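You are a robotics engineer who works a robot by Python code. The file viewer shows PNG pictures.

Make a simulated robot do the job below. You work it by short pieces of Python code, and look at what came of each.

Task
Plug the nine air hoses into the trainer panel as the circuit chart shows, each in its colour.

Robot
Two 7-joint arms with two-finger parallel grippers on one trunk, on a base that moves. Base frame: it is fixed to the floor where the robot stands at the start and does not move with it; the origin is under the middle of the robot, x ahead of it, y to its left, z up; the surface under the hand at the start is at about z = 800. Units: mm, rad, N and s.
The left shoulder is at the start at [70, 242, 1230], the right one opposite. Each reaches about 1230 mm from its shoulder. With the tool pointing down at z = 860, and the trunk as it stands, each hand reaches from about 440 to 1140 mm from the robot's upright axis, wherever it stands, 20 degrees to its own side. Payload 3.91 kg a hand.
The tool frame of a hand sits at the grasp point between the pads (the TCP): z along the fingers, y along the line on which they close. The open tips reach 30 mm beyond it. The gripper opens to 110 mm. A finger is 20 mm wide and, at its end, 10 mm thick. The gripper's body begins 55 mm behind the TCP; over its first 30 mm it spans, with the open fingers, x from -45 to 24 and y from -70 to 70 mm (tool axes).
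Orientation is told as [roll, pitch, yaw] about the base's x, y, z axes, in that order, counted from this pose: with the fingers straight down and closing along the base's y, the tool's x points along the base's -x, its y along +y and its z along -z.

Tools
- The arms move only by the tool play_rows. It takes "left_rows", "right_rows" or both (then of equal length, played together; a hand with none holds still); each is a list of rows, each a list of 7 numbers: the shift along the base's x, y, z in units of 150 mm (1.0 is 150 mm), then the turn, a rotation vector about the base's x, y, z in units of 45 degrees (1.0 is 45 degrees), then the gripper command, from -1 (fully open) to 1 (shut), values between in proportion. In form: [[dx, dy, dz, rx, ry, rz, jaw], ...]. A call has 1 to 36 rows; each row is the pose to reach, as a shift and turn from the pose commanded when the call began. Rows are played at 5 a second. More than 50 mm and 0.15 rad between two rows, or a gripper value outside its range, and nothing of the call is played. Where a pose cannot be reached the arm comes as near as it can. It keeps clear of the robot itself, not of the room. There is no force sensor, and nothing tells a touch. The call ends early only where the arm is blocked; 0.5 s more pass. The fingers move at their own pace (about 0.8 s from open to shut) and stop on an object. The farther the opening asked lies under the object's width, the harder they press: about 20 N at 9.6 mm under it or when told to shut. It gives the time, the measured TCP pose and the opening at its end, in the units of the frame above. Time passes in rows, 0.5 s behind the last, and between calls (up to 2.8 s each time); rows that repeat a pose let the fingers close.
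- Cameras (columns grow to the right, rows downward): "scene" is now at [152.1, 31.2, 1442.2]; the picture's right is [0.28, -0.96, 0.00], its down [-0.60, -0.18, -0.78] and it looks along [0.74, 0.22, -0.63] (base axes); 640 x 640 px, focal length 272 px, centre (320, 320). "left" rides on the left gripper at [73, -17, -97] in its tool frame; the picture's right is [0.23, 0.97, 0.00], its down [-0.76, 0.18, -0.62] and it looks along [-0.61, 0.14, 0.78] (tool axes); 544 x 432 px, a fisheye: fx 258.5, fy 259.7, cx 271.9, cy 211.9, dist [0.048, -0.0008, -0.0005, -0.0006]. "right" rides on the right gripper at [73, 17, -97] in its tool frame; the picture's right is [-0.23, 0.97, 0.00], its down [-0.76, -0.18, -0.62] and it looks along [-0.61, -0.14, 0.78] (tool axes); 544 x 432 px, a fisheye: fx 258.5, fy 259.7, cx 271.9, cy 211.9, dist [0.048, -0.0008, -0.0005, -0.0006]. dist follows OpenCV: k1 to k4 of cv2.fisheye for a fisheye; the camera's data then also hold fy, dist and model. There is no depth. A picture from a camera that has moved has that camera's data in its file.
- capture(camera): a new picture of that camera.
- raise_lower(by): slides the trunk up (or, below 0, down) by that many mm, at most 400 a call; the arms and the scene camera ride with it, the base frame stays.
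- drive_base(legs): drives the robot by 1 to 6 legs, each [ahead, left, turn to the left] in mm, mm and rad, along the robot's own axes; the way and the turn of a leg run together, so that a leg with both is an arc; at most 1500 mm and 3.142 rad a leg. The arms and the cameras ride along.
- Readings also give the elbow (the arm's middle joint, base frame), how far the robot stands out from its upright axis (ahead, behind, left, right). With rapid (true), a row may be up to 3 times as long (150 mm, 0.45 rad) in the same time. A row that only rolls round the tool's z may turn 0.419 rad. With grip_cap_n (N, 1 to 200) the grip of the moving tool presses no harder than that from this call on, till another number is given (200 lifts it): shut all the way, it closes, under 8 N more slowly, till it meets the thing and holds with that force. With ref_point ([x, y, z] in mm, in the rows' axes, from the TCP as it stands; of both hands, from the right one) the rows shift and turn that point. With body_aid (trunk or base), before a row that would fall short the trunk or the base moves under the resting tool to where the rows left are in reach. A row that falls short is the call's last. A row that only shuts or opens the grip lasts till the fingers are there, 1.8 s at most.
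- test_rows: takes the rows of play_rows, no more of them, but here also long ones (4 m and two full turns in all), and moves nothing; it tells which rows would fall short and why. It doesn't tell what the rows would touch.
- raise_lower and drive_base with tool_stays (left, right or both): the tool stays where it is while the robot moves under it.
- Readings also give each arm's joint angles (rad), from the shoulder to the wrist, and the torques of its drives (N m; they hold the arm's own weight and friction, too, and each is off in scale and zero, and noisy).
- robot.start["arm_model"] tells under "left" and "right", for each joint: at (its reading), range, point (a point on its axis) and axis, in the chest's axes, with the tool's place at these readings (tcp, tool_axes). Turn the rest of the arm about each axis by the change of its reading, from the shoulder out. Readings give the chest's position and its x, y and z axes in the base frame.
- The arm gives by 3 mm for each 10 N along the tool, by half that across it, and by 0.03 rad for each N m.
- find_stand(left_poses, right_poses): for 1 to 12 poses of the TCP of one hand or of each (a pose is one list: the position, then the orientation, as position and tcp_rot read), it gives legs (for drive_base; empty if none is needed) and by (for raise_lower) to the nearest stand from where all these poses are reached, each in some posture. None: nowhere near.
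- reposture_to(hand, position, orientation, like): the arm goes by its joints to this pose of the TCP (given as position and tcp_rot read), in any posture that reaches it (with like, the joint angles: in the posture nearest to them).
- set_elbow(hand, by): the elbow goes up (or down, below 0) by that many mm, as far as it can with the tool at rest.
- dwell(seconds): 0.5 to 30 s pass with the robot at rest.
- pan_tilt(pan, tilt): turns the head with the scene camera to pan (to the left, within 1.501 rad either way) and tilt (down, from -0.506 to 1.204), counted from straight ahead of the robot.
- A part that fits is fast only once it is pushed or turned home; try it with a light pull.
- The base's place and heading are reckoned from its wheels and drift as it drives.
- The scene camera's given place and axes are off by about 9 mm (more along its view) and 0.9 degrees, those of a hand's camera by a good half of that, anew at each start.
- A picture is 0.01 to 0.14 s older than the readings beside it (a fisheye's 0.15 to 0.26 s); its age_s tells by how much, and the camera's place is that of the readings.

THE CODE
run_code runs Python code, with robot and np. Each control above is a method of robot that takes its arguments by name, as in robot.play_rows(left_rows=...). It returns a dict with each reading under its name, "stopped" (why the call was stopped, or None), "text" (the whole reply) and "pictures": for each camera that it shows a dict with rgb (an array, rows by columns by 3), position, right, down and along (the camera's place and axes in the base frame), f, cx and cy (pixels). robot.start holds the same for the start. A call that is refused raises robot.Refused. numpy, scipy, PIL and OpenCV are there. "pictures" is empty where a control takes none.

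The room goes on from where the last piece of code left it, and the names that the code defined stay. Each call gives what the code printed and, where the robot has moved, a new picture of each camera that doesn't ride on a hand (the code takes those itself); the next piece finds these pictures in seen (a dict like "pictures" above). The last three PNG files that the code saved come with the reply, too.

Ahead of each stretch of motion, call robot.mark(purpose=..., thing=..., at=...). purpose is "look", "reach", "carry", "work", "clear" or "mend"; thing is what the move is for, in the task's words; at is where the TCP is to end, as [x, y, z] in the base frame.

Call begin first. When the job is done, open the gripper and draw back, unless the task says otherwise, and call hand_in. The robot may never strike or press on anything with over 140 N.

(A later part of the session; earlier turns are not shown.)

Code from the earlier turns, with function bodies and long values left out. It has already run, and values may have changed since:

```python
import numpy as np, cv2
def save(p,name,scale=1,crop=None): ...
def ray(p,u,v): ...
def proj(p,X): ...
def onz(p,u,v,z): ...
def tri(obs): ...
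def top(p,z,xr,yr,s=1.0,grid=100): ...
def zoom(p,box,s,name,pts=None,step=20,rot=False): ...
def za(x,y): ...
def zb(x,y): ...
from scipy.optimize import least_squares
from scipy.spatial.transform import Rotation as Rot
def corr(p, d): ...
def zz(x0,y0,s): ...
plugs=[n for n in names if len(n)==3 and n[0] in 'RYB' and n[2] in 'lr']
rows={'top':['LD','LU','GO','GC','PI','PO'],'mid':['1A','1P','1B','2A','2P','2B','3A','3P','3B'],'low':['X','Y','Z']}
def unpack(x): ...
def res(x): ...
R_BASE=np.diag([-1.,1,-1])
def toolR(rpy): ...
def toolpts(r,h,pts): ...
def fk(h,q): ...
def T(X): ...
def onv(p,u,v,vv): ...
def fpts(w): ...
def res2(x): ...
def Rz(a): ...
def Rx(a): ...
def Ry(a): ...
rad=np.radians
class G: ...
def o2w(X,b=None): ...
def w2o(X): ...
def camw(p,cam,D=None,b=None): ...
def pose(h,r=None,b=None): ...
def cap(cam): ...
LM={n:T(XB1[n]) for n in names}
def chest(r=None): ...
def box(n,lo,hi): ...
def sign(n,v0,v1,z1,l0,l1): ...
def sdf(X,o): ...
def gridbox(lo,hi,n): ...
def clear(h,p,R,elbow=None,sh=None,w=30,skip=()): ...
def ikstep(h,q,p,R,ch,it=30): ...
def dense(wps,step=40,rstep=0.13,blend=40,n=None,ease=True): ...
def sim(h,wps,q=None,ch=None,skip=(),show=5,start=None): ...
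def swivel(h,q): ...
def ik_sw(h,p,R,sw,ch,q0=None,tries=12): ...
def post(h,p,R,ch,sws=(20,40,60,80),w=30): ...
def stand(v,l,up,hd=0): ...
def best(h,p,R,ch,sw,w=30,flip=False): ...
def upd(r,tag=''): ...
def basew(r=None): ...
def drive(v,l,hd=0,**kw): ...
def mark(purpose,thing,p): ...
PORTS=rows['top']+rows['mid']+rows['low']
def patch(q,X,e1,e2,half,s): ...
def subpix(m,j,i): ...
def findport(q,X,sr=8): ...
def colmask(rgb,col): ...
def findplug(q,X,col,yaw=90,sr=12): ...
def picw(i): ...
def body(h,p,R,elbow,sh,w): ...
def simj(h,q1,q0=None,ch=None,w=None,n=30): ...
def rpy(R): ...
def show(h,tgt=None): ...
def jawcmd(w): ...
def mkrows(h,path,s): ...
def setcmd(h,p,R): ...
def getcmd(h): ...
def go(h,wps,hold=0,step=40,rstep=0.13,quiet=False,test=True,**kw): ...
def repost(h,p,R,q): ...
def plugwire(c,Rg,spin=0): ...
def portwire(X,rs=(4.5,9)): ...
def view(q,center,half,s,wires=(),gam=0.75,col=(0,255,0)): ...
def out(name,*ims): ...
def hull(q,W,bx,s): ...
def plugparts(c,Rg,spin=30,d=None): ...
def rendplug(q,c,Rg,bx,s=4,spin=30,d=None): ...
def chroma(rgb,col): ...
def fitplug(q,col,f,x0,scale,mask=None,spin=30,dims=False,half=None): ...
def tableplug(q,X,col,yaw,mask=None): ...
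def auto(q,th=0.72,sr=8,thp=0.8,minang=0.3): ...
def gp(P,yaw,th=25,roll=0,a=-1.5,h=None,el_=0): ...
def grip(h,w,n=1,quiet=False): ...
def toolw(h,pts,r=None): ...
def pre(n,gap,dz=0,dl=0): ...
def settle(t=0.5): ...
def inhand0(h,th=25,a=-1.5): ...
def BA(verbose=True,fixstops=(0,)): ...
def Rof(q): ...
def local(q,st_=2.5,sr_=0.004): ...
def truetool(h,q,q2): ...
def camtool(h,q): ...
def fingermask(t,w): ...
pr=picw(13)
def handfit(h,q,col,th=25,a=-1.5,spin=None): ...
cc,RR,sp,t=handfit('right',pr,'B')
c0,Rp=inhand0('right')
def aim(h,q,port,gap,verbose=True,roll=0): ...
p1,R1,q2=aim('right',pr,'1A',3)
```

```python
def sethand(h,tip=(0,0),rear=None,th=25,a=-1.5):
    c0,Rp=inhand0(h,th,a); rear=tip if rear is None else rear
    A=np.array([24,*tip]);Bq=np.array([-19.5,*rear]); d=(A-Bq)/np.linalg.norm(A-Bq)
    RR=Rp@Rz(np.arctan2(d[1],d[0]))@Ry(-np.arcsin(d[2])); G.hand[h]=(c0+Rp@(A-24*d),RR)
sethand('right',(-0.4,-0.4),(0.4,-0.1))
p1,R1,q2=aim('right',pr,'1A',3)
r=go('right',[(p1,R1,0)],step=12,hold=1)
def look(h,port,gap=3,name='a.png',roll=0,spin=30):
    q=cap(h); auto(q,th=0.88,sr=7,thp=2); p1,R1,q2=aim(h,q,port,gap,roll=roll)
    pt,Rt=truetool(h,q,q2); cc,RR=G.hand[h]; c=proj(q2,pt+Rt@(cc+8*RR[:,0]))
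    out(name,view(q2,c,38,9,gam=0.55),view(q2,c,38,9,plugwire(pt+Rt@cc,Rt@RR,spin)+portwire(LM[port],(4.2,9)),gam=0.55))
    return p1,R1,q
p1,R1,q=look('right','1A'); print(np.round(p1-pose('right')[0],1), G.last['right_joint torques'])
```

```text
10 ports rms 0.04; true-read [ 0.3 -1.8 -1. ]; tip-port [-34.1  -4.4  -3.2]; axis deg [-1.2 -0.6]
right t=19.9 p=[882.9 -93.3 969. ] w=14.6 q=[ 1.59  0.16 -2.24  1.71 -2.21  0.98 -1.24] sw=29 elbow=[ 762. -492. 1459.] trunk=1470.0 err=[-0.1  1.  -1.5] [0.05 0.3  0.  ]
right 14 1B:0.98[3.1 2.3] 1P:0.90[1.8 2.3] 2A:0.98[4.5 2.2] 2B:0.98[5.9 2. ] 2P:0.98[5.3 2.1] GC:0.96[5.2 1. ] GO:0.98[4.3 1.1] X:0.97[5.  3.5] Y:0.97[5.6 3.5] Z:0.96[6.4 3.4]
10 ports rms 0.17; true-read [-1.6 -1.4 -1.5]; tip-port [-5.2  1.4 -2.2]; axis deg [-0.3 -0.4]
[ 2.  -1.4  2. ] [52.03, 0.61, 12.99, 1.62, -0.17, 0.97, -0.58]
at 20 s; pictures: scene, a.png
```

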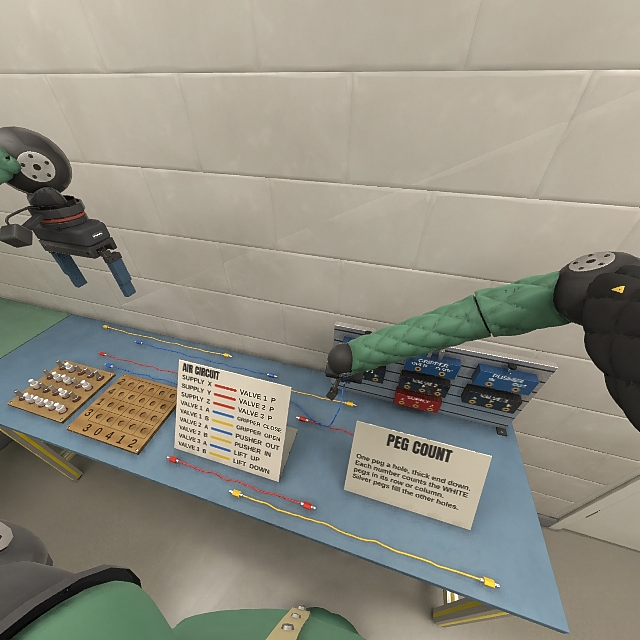

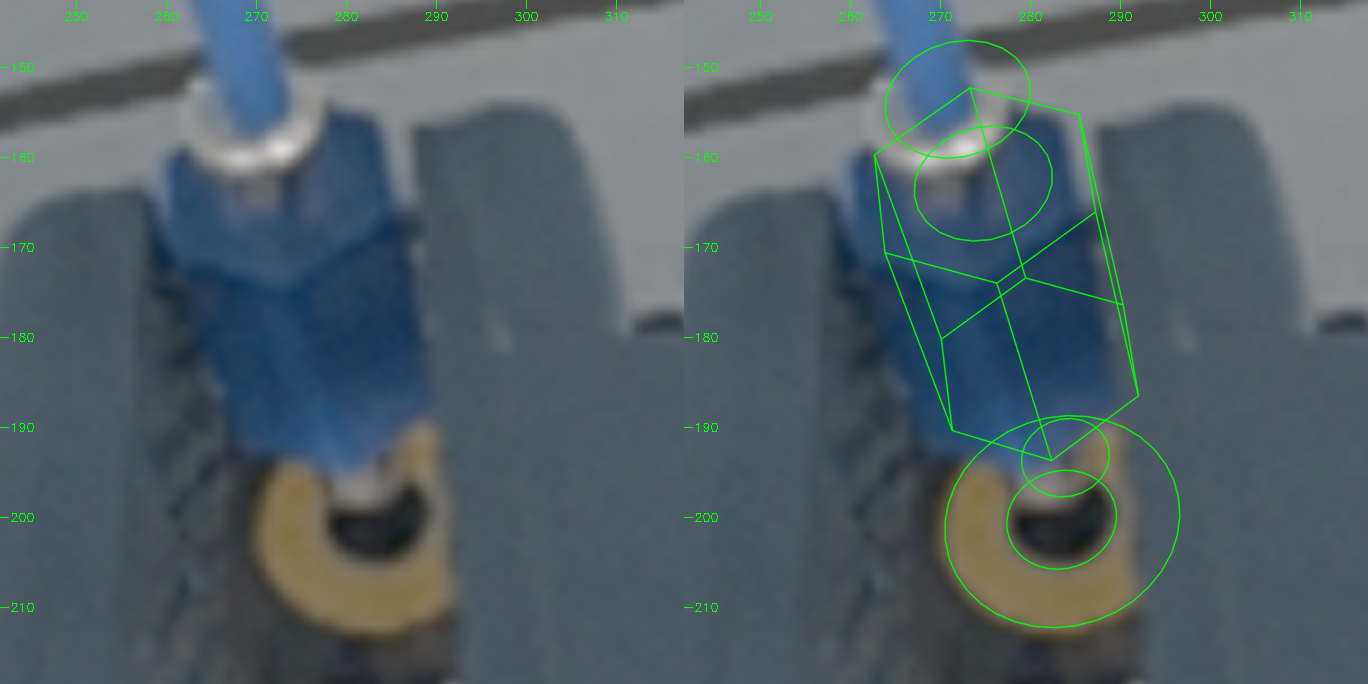

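```python
def mountof(P):
    h=P['cam']; Rt=toolR(P['rd'][h+'_tcp_rot']); p=P['raw0'] if 'raw0' in P else P['raw']
    U,_,Vt=np.linalg.svd(Rof(p)); return Rt.T@(p['position']-np.array(P['rd'][h+'_position'])),Rt.T@U@Vt
for i,P_ in enumerate(G.pics):
    if P_['cam']!='scene':
        t_,R_=mountof(P_); ref=mountof(G.pics[1 if P_['cam']=='left' else 2])[1]
        print(i,P_['cam'],np.round(t_,1),np.round(np.degrees(Rot.from_matrix(ref.T@R_).as_rotvec()),2))
```

```text
1 left [ 72.  -17.7 -98.4] [0. 0. 0.]
2 right [ 74.5  16.6 -95.8] [0. 0. 0.]
4 left [ 72.3 -16.3 -98.3] [ 0.16  0.11 -0.12]
5 right [ 73.   17.5 -97.5] [ 0.11  0.14 -0.01]
6 right [ 73.   16.1 -97.1] [ 0.06  0.13 -0.  ]
8 right [ 72.8  18.4 -98. ] [ 0.1   0.02 -0.23]
9 right [ 73.6  17.9 -95.6] [ 0.08  0.07 -0.28]
10 right [ 73.6  17.9 -95.6] [ 0.08  0.07 -0.28]
11 right [ 72.8  18.6 -98.3] [-0.03 -0.07 -0.12]
13 right [ 73.1  18.3 -98.2] [-0.01  0.01 -0.22]
14 right [ 73.5  15.8 -99.3] [ 0.01  0.14 -0.08]
at 20 s; pictures: none, as the robot has not moved
```

```python
MOUNT={}
for h,s in(('left',-1),('right',1)):
    Rm=Rot.from_matrix([mountof(P_)[1] for P_ in G.pics if P_['cam']==h]).mean().as_matrix(); MOUNT[h]=(np.array([73.,17*s,-97]),Rm)
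def fixpic(P_):
    h=P_['cam']
    if h=='scene' or 'raw0' in P_: return
    P_['raw0']=P_['raw']; p=dict(P_['raw']); Rt=toolR(P_['rd'][h+'_tcp_rot']); U,_,Vt=np.linalg.svd(Rof(p))
    Rc=Rot.from_matrix([U@Vt,Rt@MOUNT[h][1]]).mean().as_matrix()
    p['position']=(p['position']+np.array(P_['rd'][h+'_position'])+Rt@MOUNT[h][0])/2; p['right'],p['down'],p['along']=Rc.T; P_['raw']=p
    Rt2=Rc@MOUNT[h][1].T; P_['rd']=dict(P_['rd']); P_['rd0']=dict(P_['rd'])
    P_['rd'][h+'_position']=p['position']-Rt2@MOUNT[h][0]; P_['rd'][h+'_tcp_rot']=Rot.from_matrix(Rt2@R_BASE.T).as_euler('xyz')
for P_ in G.pics: fixpic(P_)
def cap(cam):
    r=robot.capture(camera=cam); p=r['pictures'][cam]
    G.pics.append(dict(cam=cam,raw=p,rd={k:v for k,v in G.last.items() if k not in('pictures','text')},stop=G.stop,obs={},cmd=G.cmdo.get(cam)))
    fixpic(G.pics[-1]); return picw(len(G.pics)-1)
G.pics[14]['obs'].pop('1P')
BA()
for i in G.pe:
    q=picw(i); print(i,G.pics[i]['cam'],np.round(Rof(q)@G.pe[i][:3],1),np.round(np.degrees(G.pe[i][3:]),2))
cm={13:gp(pre('1A',35),0)[0],14:getcmd('right')[0]}
for i in (13,14):
    q=picw(i); q2=local(q); pt,Rt=truetool('right',q,q2)
    print(i,'seen-cmd',np.round(pt-cm[i],1),'seen-read',np.round(pt-pose('right',G.pics[i]['rd0'])[0],1),'seen-avg',np.round(pt-pose('right',G.pics[i]['rd'])[0],1),q2['rms'])
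t=camtool('right',picw(14)); c0,Rp=inhand0('right')
print('nominal nose top',proj(t,c0+Rp@[24,0,3.3]),'ferrule top',proj(t,c0+Rp@[-19.5,0,4.3]))
out('a.png',view(t,(275,182),36,10,gam=0.55),view(t,(275,182),36,10,plugwire(c0,Rp,30),gam=0.55))
```

```text
rms 0.46 g [799.55, 812.52, 1037.29, 942.49, 852.66, 924.11, 0.52, 0.22] fin [-0.7 -0.4] base [-2.6908, -1.8911, -0.0011]
  scene [ 4.5 -2.9  6.9] [-0.5   0.95  0.23] sd [1.5 1.8 1.1]
  left [-0.9 -2.5 17.3] [0.04 0.5  0.37] sd [0.4 0.6 0.7]
  right [-3.   0.2 -1.1] [-0.36  0.28  0.22] sd [0.3 0.5 0.7]
  outliers []
0 scene [-0.1  0.   0.2] [-0.   -0.01  0.01]
1 left [-0.1  0.  -0. ] [-0.    0.04  0.07]
2 right [ 0.9 -0.2  0.1] [-0.01  0.04  0.05]
3 scene [ 0.2 -0.1 -0.2] [-0.01  0.03  0.  ]
4 left [-0.5  1.1 -0.3] [0.01 0.07 0.05]
5 right [-0.2  0.7  0.3] [0.01 0.04 0.05]
6 right [ 0.1 -0.2  0.1] [ 0.01 -0.03 -0.03]
8 right [1.1 1.3 0. ] [-0.05  0.11 -0.02]
13 right [ 0.1 -0.9 -0.1] [-0.03 -0.05  0.01]
14 right [-1.9 -2.  -0.3] [ 0.02 -0.11 -0.06]
13 seen-cmd [-0.  -2.4 -0.1] seen-read [-0.1 -0.5  0.5] seen-avg [ 0.2 -1.1 -0.1] 0.03252794010189286
14 seen-cmd [-2.8 -1.7 -0.9] seen-read [-2.7 -2.7  0.7] seen-avg [-2.  -2.2 -0.3] 0.03065763215992255
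nominal nose top [284.40444915 201.18157294] ferrule top [270.54036468 163.29333191]
at 20 s; pictures: a.png
```

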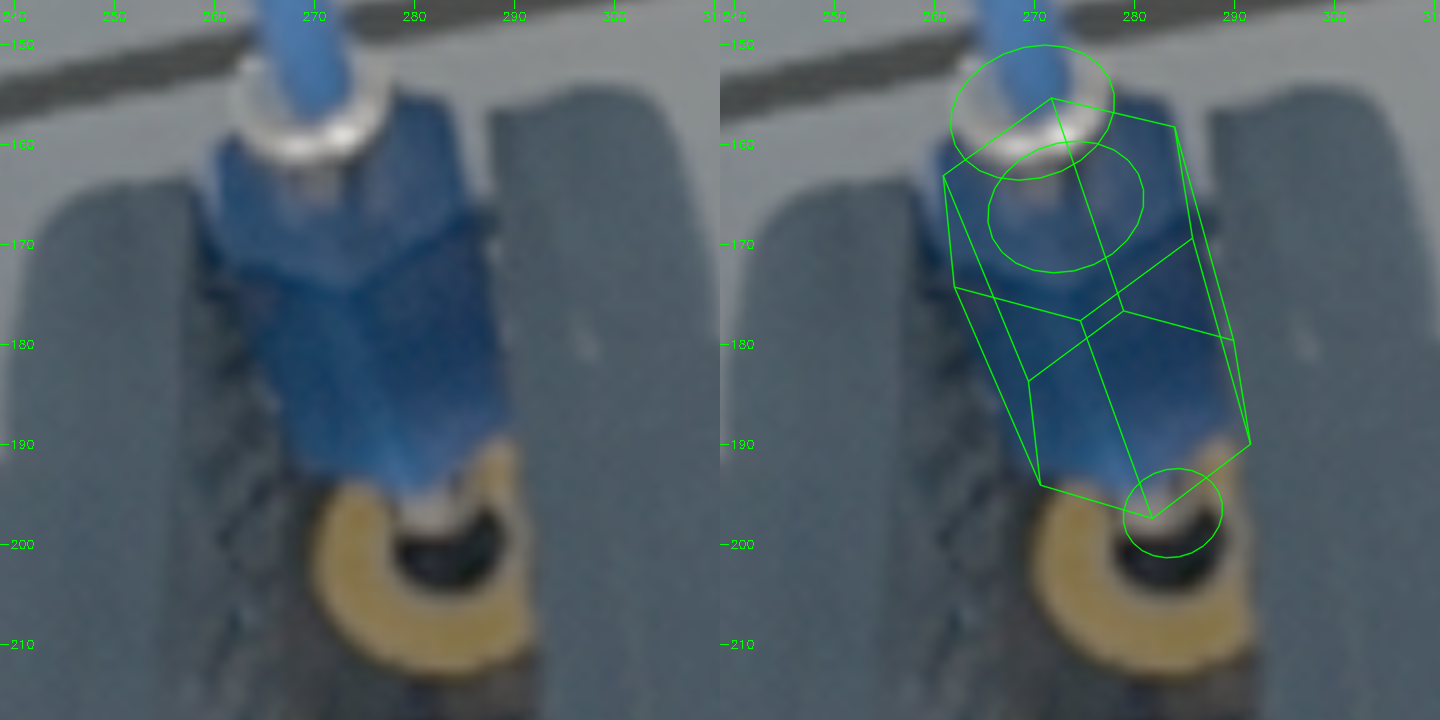

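```python
def manualhand(h,q,nose,fer=None,th=25,a=-1.5):
    t=camtool(h,q); c0,Rp=inhand0(h,th,a); res=[]
    for x,r_,uv in((24,3.3,nose),(-19.5,4.3,fer)):
        if uv is None: res.append(res[0]); continue
        res.append(least_squares(lambda d:proj(t,c0+Rp@[x,d[0],r_+d[1]])-uv,[0,0]).x)
    print('tip',np.round(res[0],1),'rear',np.round(res[1],1)); sethand(h,res[0],res[1],th,a)
manualhand('right',picw(14),(282.2,198.8),(269.6,161.9))
settle()
def aim(h,q,port,gap,verbose=True,roll=0,keep=False):
    """commanded pose that puts the nose 'gap' mm before the port, from the seen pose"""
    q2=local(q); pt,Rt=truetool(h,q,q2); pm,Rm=getcmd(h); cc,RR=G.hand[h]
    tip=pt+Rt@(cc+24*RR[:,0]); ax=Rt@RR[:,0]
    if verbose: print(f"{q2['n']} ports rms {q2['rms']:.2f}; seen-cmd {np.round(pt-pm,1)} {np.round(np.degrees(Rot.from_matrix(Rt@Rm.T).as_rotvec()),1)}; tip-port {np.round(tip-LM[port],1)}; axis deg {np.round(np.degrees(ax[1:]),1)}")
    G.tip=tip-LM[port]
    Rw=Rt if keep else Rz(-G.pan[1]/100)@Rx(rad(roll))@RR.T; pw=LM[port]+[-gap,0,0]-Rw@(cc+24*RR[:,0])
    dR=Rm@Rt.T
    return pm+dR@(pw-pt),dR@Rw,q2
def look(h,port,gap=3,name='a.png',roll=0,spin=30,keep=False):
    q=cap(h); auto(q,th=0.93,sr=7,thp=2); p1,R1,q2=aim(h,q,port,gap,roll=roll,keep=keep)
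    pt,Rt=truetool(h,q,q2); cc,RR=G.hand[h]; c=proj(q2,pt+Rt@(cc+8*RR[:,0]))
    out(name,view(q2,c,38,9,gam=0.55),view(q2,c,38,9,plugwire(pt+Rt@cc,Rt@RR,spin)+portwire(LM[port],(4.2,9)),gam=0.55))
    return p1,R1,q
p1,R1,q=look('right','1A',keep=True); print(np.round(p1-getcmd('right')[0],1), G.last['right_joint torques'])
```

```text
tip [-1.2 -2. ] rear [-0.4 -1. ]
right 15 1B:0.98[ 1.5 -0. ] 1P:0.96[ 1.  -0.1] 2A:0.98[ 1.7 -0.1] 2B:0.97[ 1.9 -0.2] 2P:0.97[ 1.8 -0.1] GC:0.96[ 1.6 -0.2] GO:0.98[ 1.5 -0.1] X:0.96[1.9 0.1] Y:0.96[1.9 0.1] Z:0.96[2.1 0.1]
10 ports rms 0.11; seen-cmd [-1.1 -0.7 -0.6] [ 0.   0.3 -0. ]; tip-port [-5.1  0.6 -0.4]; axis deg [-0.2 -1.2]
[ 2.1 -0.6  0.4] [52.14, 1.1, 12.95, 1.1, -0.1, 0.9, -0.65]
at 20 s; pictures: scene, a.png
```

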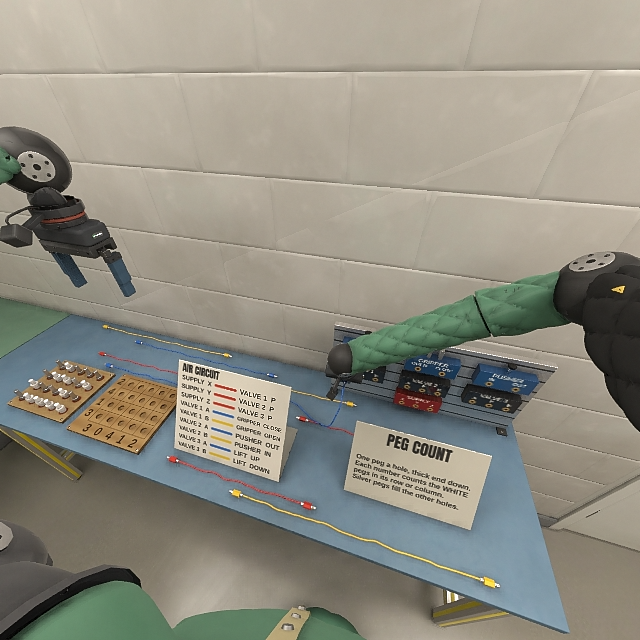

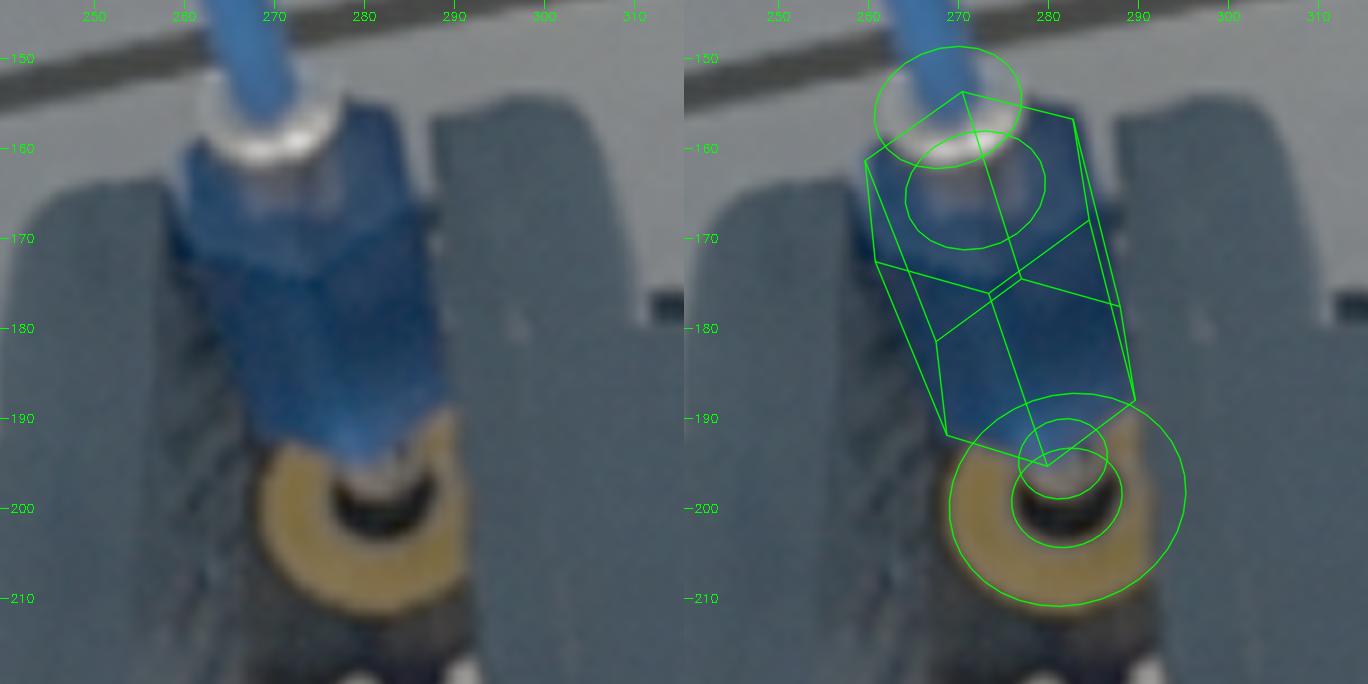

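```python
def force(h,r0,r1=None):
    r1=G.last if r1 is None else r1; c,C=chest(r1); p,R,P,A=fk(h,r1[h+'_joint angles']); p=p+25*R[:,2]
    J=np.cross(A,p-P)@C.T/1000; dt=np.array(r1[h+'_joint torques'])-np.array(r0[h+'_joint torques']); w=1/np.array([1,1,.8,.6,.15,.15,.1])
    F=np.linalg.lstsq(J*w[:,None],dt*w,rcond=None)[0]
    return np.round(F,1),np.round(dt,2)
r0=G.last; ex=np.array([1.,0,0])
mark('work','blue air hose',p1+18*ex)
r=go('right',[(p1+1*ex,R1,0),(p1+(3+13+1.5)*ex,R1,0)],step=4,hold=2)
print('push force',force('right',r0))
_=look('right','1A',keep=True)
```

```text
right t=22.3 p=[899.7 -94.9 969.1] w=14.6 q=[ 1.56  0.18 -2.19  1.68 -2.19  1.   -1.33] sw=26 elbow=[ 758. -503. 1439.] trunk=1467.9 err=[-3.   0.1 -1.8] [-0.07  0.87 -0.04]
push force (array([10.1,  1.8,  2.5]), array([ 6.95,  2.74,  2.69, -5.57, -1.94,  0.16,  0.  ]))
right 16 1B:0.99[ 2.1 -0. ] 1P:0.99[ 1.6 -0. ] 2A:0.98[2.7 0.1] 2B:0.97[ 3.5 -0. ] 2P:0.97[ 3.1 -0. ] GO:0.98[ 2.7 -0.5] X:0.96[3.  0.6] Y:0.95[3.3 0.6] Z:0.95[3.7 0.6]
9 ports rms 0.06; seen-cmd [-4.2 -1.4 -1.1] [-0.1  0.9 -0.1]; tip-port [11.1 -0.7 -0.9]; axis deg [-0.2 -1.9]
at 22 s; pictures: scene, a.png
```

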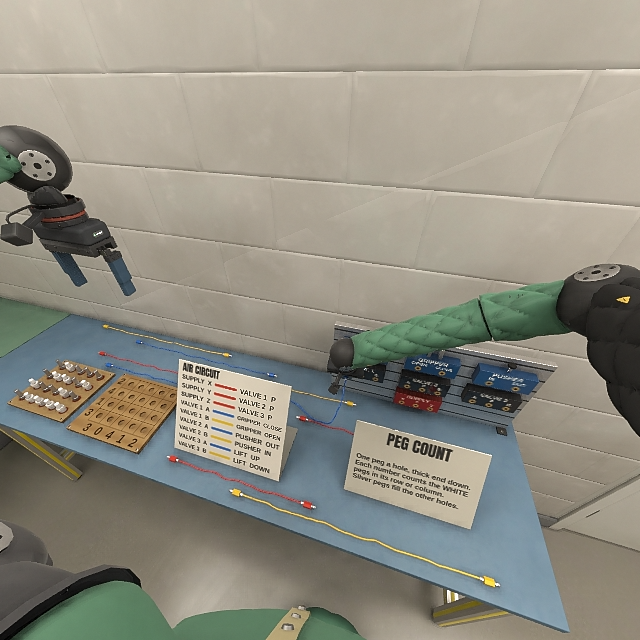

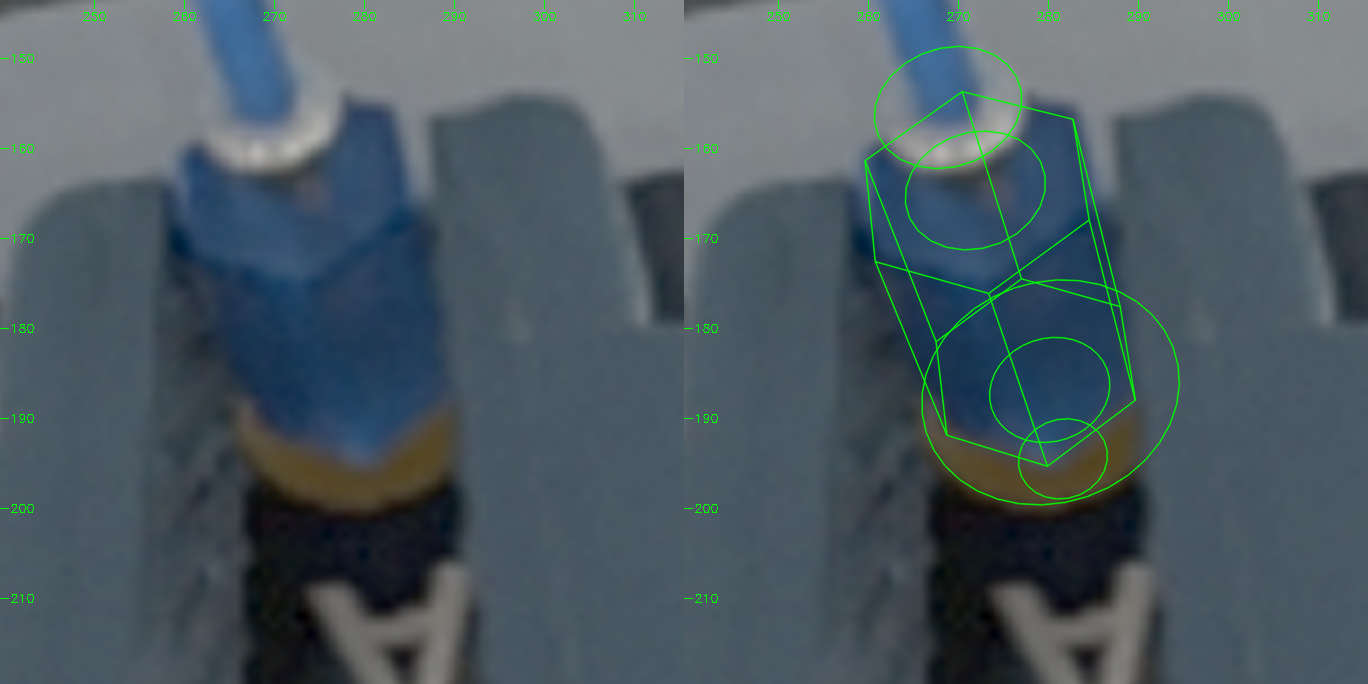

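```python
pc,Rc=getcmd('right')
r=go('right',[(pc+3*ex,Rc,0)],step=3,hold=2)
print('push force',force('right',r0))
_=look('right','1A',keep=True)
```

```text
right t=23.0 p=[901.6 -95.5 971.1] w=14.6 q=[ 1.56  0.18 -2.19  1.67 -2.18  0.99 -1.34] sw=26 elbow=[ 762. -506. 1439.] trunk=1467.2 err=[-4.1 -0.5  0.2] [-0.06  0.81 -0.04]
push force (array([11.1,  1.6,  3.7]), array([ 8.28,  2.22,  3.51, -6.7 , -2.1 ,  0.32, -0.09]))
right 17 1B:0.98[1.7 0.9] 1P:0.98[1.3 0.9] 2A:0.98[1.9 1.1] 2B:0.97[2.1 1. ] 2P:0.97[2. 1.] GO:0.98[1.6 0.8] X:0.96[2.3 1.5] Y:0.95[2.4 1.5] Z:0.94[2.6 1.6]
9 ports rms 0.07; seen-cmd [-3.9 -1.5 -1.1] [-0.  1.  0.]; tip-port [14.3 -0.8 -1. ]; axis deg [-0.2 -2. ]
at 23 s; pictures: scene, a.png
```

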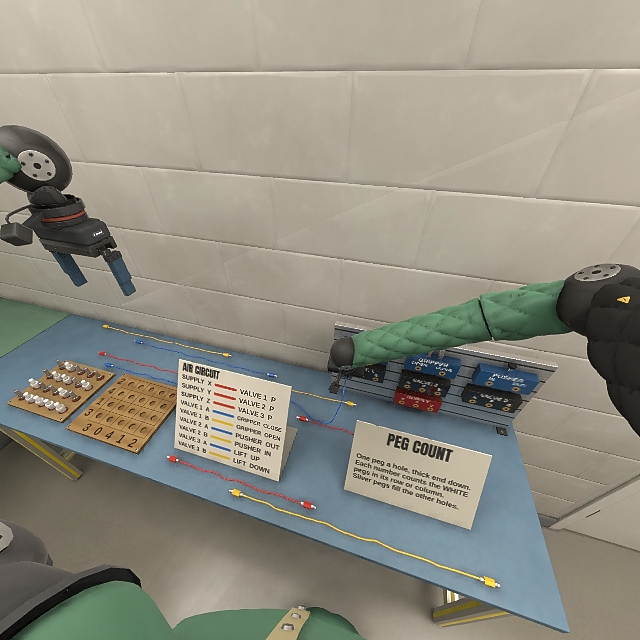

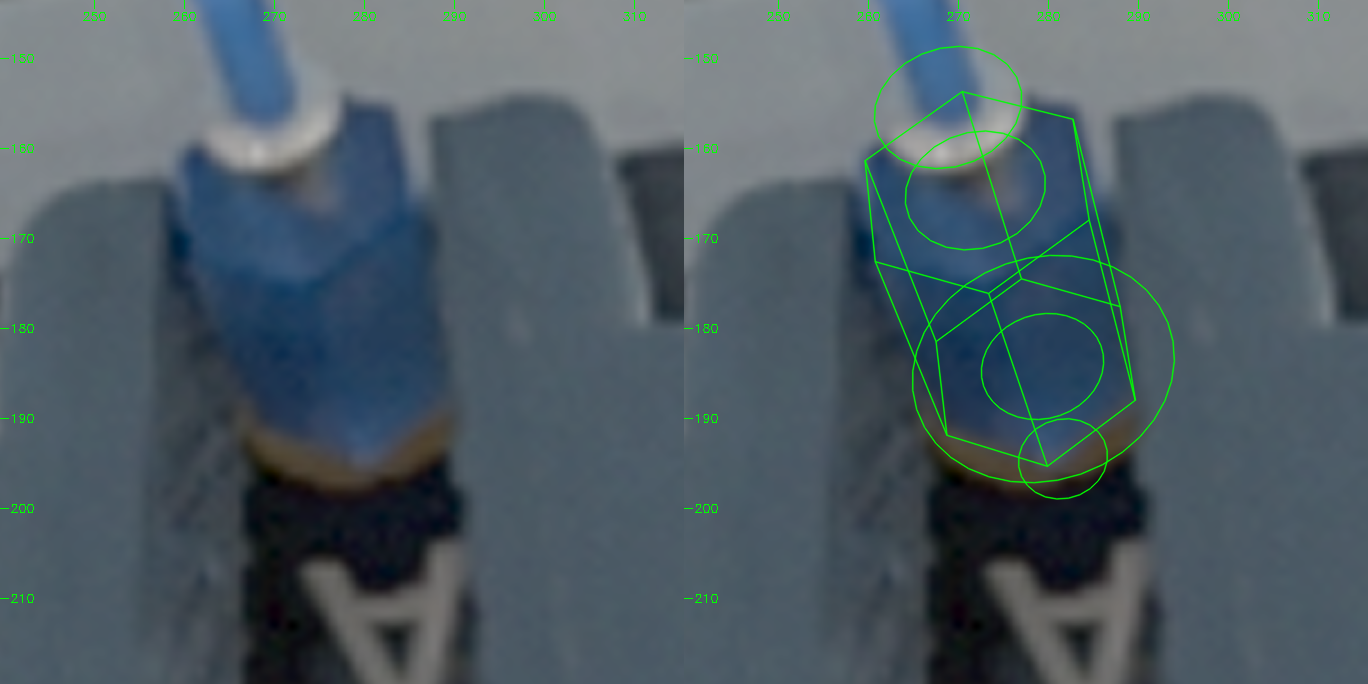

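```python
pc,Rc=getcmd('right')
r=go('right',[(pc+3*ex,Rc,0)],step=3,hold=2)
print('push force',force('right',r0))
_=look('right','1A',keep=True)
```

```text
right t=23.7 p=[901.8 -95.3 971.2] w=14.6 q=[ 1.55  0.18 -2.18  1.66 -2.17  0.99 -1.34] sw=26 elbow=[ 759. -504. 1437.] trunk=1467.7 err=[-6.9 -0.3  0.3] [-0.07  1.16 -0.22]
push force (array([15.2,  2.7,  5.5]), array([11.8 ,  2.7 ,  5.03, -8.88, -2.96,  0.28, -0.1 ]))
right 18 1B:0.98[0.9 0.9] 1P:0.98[0.7 0.8] 2A:0.97[1.1 1.1] 2B:0.97[1.2 1.1] 2P:0.97[1.1 1. ] GO:0.98[1. 1.] X:0.96[1.2 1.2] Y:0.95[1.3 1.2] Z:0.94[1.4 1.3]
9 ports rms 0.06; seen-cmd [-6.1 -1.4 -1. ] [-0.1  1.3 -0.2]; tip-port [14.9 -0.8 -1.1]; axis deg [-0.4 -2.2]
at 24 s; pictures: scene, a.png
```

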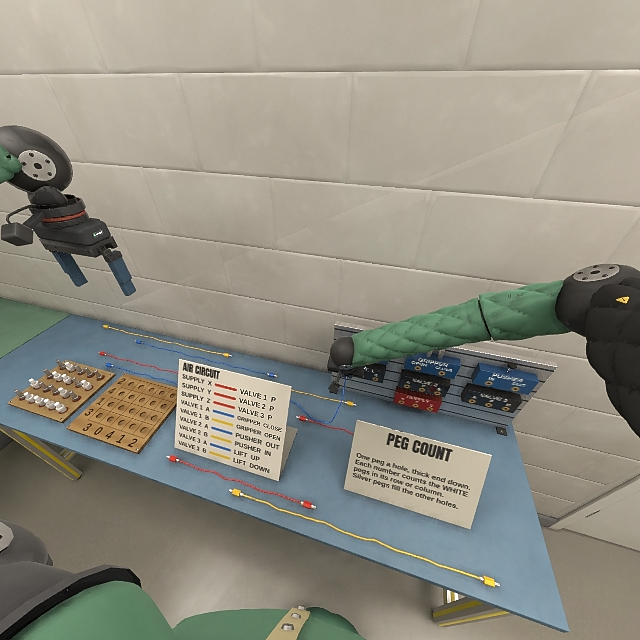

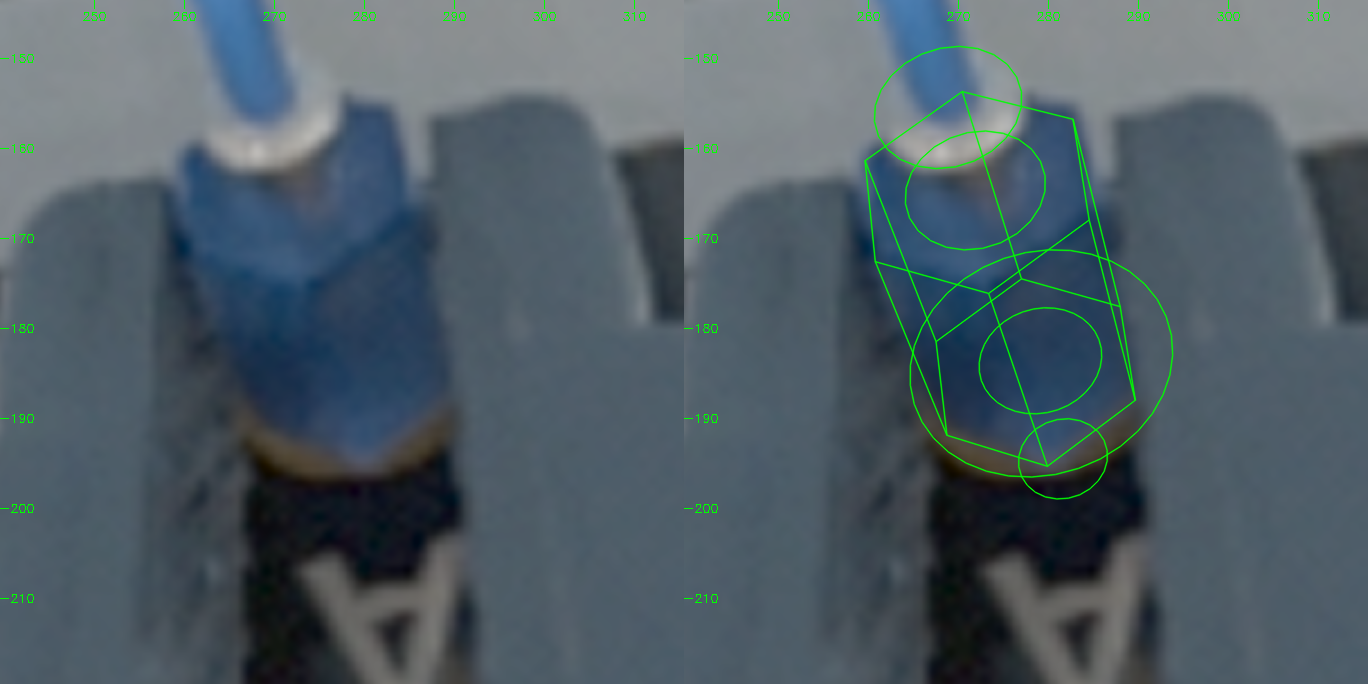

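```python
pc,Rc=getcmd('right')
r=go('right',[(pc-8.5*ex,Rc,0)],step=4,hold=2)
print('pull force',force('right',r0))
_=look('right','1A',keep=True)
```

```text
right t=25.0 p=[901.3 -95.4 970.8] w=14.8 q=[ 1.56  0.18 -2.19  1.68 -2.2   1.   -1.32] sw=26 elbow=[ 760. -506. 1440.] trunk=1467.1 err=[ 1.1 -0.4 -0.1] [-0.16  0.12 -0.15]
pull force (array([-4.3,  0.2,  5.3]), array([ 1.21, -1.39,  1.96,  2.78,  0.19, -0.15,  0.01]))
right 19 1B:0.98[1.5 1.4] 1P:0.98[1.2 1.3] 2A:0.97[1.8 1.7] 2B:0.97[2.2 1.7] 2P:0.97[2.  1.7] GO:0.98[1.5 1.5] X:0.97[2.1 2.1] Y:0.96[2.4 2.2] Z:0.95[2.7 2.3]
9 ports rms 0.06; seen-cmd [ 1.9 -1.4 -1.4] [-0.   0.3 -0.1]; tip-port [14.9 -0.8 -0.9]; axis deg [-0.3 -1.3]
at 25 s; pictures: scene, a.png
```

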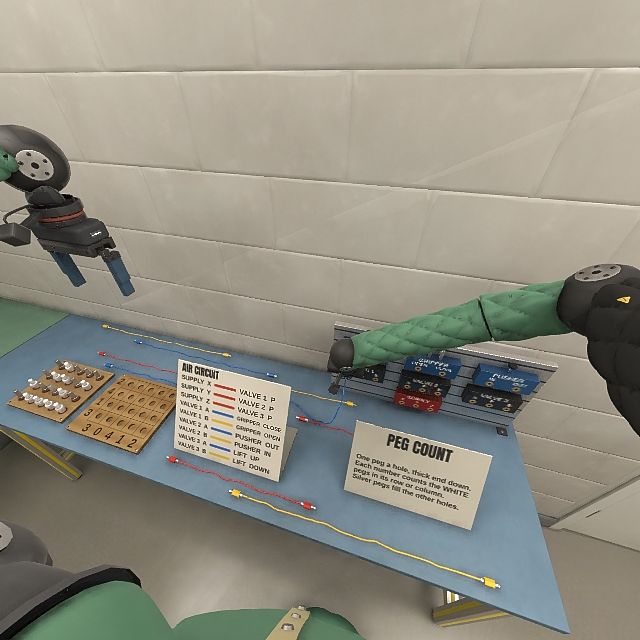

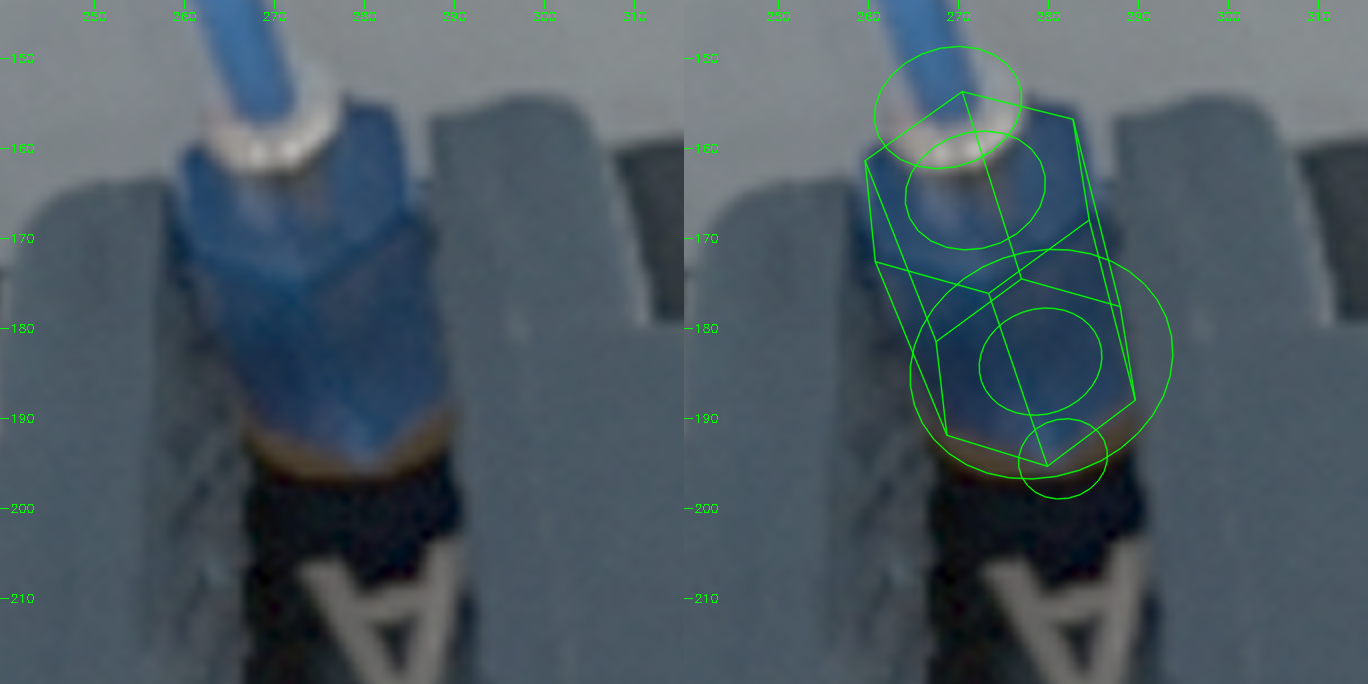

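```python
pc,Rc=getcmd('right')
r=go('right',[(pc-4*ex,Rc,0)],step=4,hold=2)
print('pull force',force('right',r0))
_=look('right','1A',keep=True)
```

```text
right t=25.8 p=[899.3 -95.5 968.6] w=14.8 q=[ 1.56  0.18 -2.19  1.69 -2.22  1.01 -1.3 ] sw=26 elbow=[ 761. -506. 1438.] trunk=1468.3 err=[ 3.1 -0.5 -2.3] [-0.05 -0.22  0.01]
pull force (array([-9.8, -0.6,  5.8]), array([-1.29, -3.2 ,  1.51,  5.59,  1.11, -0.25, -0.02]))
right 20 1B:0.98[0.7 0.3] 1P:0.98[0.6 0.2] 2A:0.97[0.4 0.7] 2B:0.97[0.3 0.9] 2P:0.97[0.4 0.8] GO:0.98[0.2 1.1] X:0.96[0.7 0.7] Y:0.95[0.7 0.8] Z:0.95[0.7 1. ]
9 ports rms 0.07; seen-cmd [ 3.6 -1.6 -1.6] [ 0.1 -0.1 -0. ]; tip-port [12.9 -0.9 -0.8]; axis deg [-0.2 -0.9]
at 26 s; pictures: scene, a.png
```

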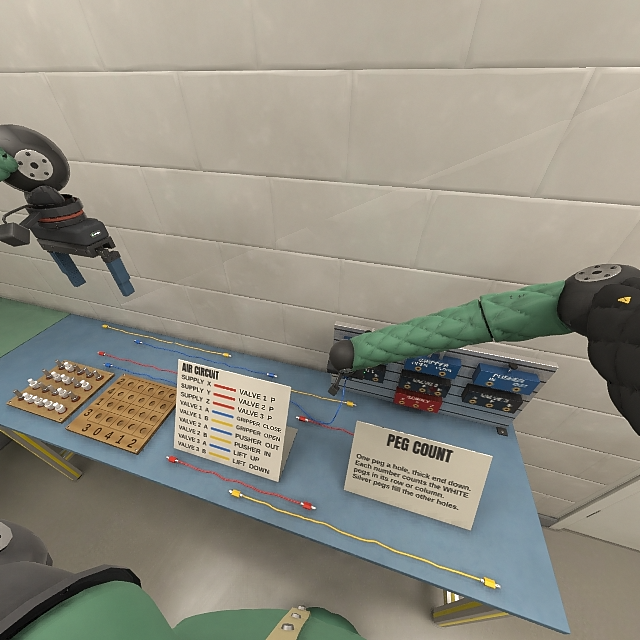

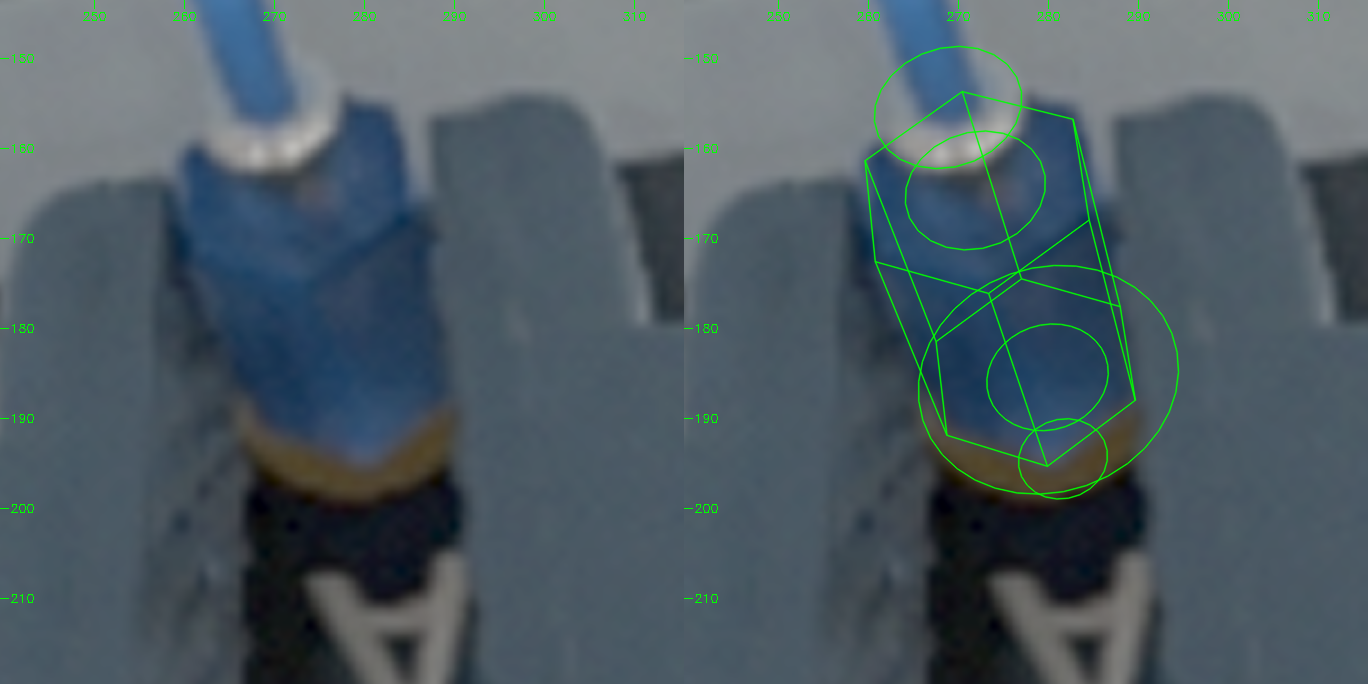

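```python
pc,Rc=getcmd('right')
r=go('right',[(pc+16*ex+[0,0,-0.5],Rc,0)],step=4,hold=2)
print('push force',force('right',r0))
_=look('right','1A',keep=True)
```

```text
right t=27.4 p=[902.7 -94.7 969.3] w=14.7 q=[ 1.55  0.18 -2.18  1.66 -2.17  1.   -1.34] sw=26 elbow=[ 759. -506. 1434.] trunk=1467.4 err=[-9.5  0.2 -1.1] [-0.17  1.27 -0.38]
push force (array([23.9,  5.6,  3.1]), array([ 14.56,   3.56,   6.13, -13.47,  -4.34,   0.03,  -0.2 ]))
right 21 1B:0.98[ 1.5 -0.2] 1P:0.98[ 1.4 -0.3] 2A:0.97[ 1.5 -0. ] 2B:0.97[1.6 0. ] 2P:0.97[ 1.6 -0.1] GO:0.98[1.7 0.1] X:0.96[ 1.5 -0.2] Y:0.94[ 1.5 -0.1] Z:0.93[1.5 0. ]
9 ports rms 0.06; seen-cmd [-9.5 -1.3 -0.5] [-0.1  1.3 -0.4]; tip-port [15.1 -0.9 -1.1]; axis deg [-0.6 -2.3]
at 27 s; pictures: scene, a.png
```

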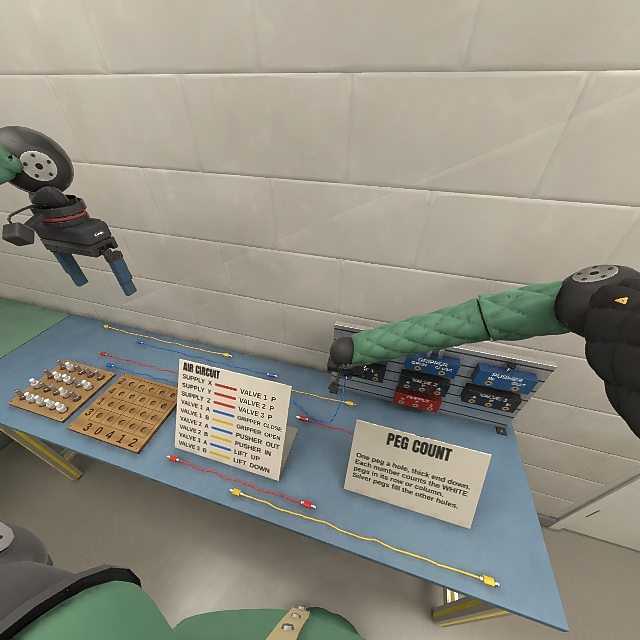

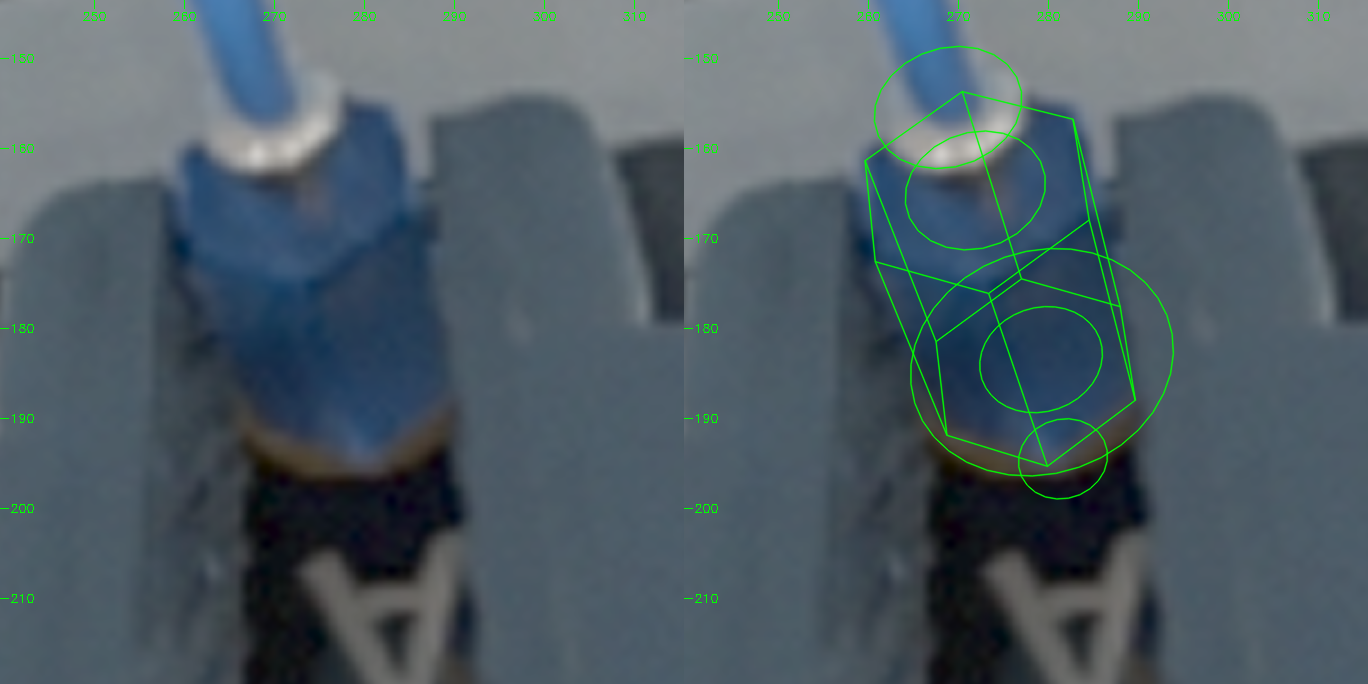

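```python
pc,Rc=getcmd('right')
r=go('right',[(pc-15*ex,Rc,0)],step=4,hold=3)
print('pull force',force('right',r0))
_=look('right','1A',keep=True)
```

```text
right t=29.3 p=[901.2 -94.1 969.1] w=14.7 q=[ 1.55  0.18 -2.19  1.68 -2.22  1.01 -1.3 ] sw=26 elbow=[ 761. -508. 1438.] trunk=1467.9 err=[ 4.   0.8 -1.3] [ 0.01 -0.33 -0.08]
pull force (array([-10. ,  -0.2,   4.9]), array([-2.14, -3.2 ,  1.11,  6.07,  1.12, -0.35,  0.06]))
right 22 1B:0.98[2.1 0.3] 1P:0.98[1.8 0.2] 2A:0.97[2.1 0.4] 2B:0.97[2.4 0.3] 2P:0.97[2.3 0.3] GO:0.98[2.1 0.4] X:0.96[2.3 0.4] Y:0.96[2.3 0.4] Z:0.94[2.5 0.4]
9 ports rms 0.07; seen-cmd [ 3.2 -1.5 -1.2] [-0.  -0.4 -0.1]; tip-port [13.5 -0.8 -0.7]; axis deg [-0.3 -0.6]
at 29 s; pictures: scene, a.png
```

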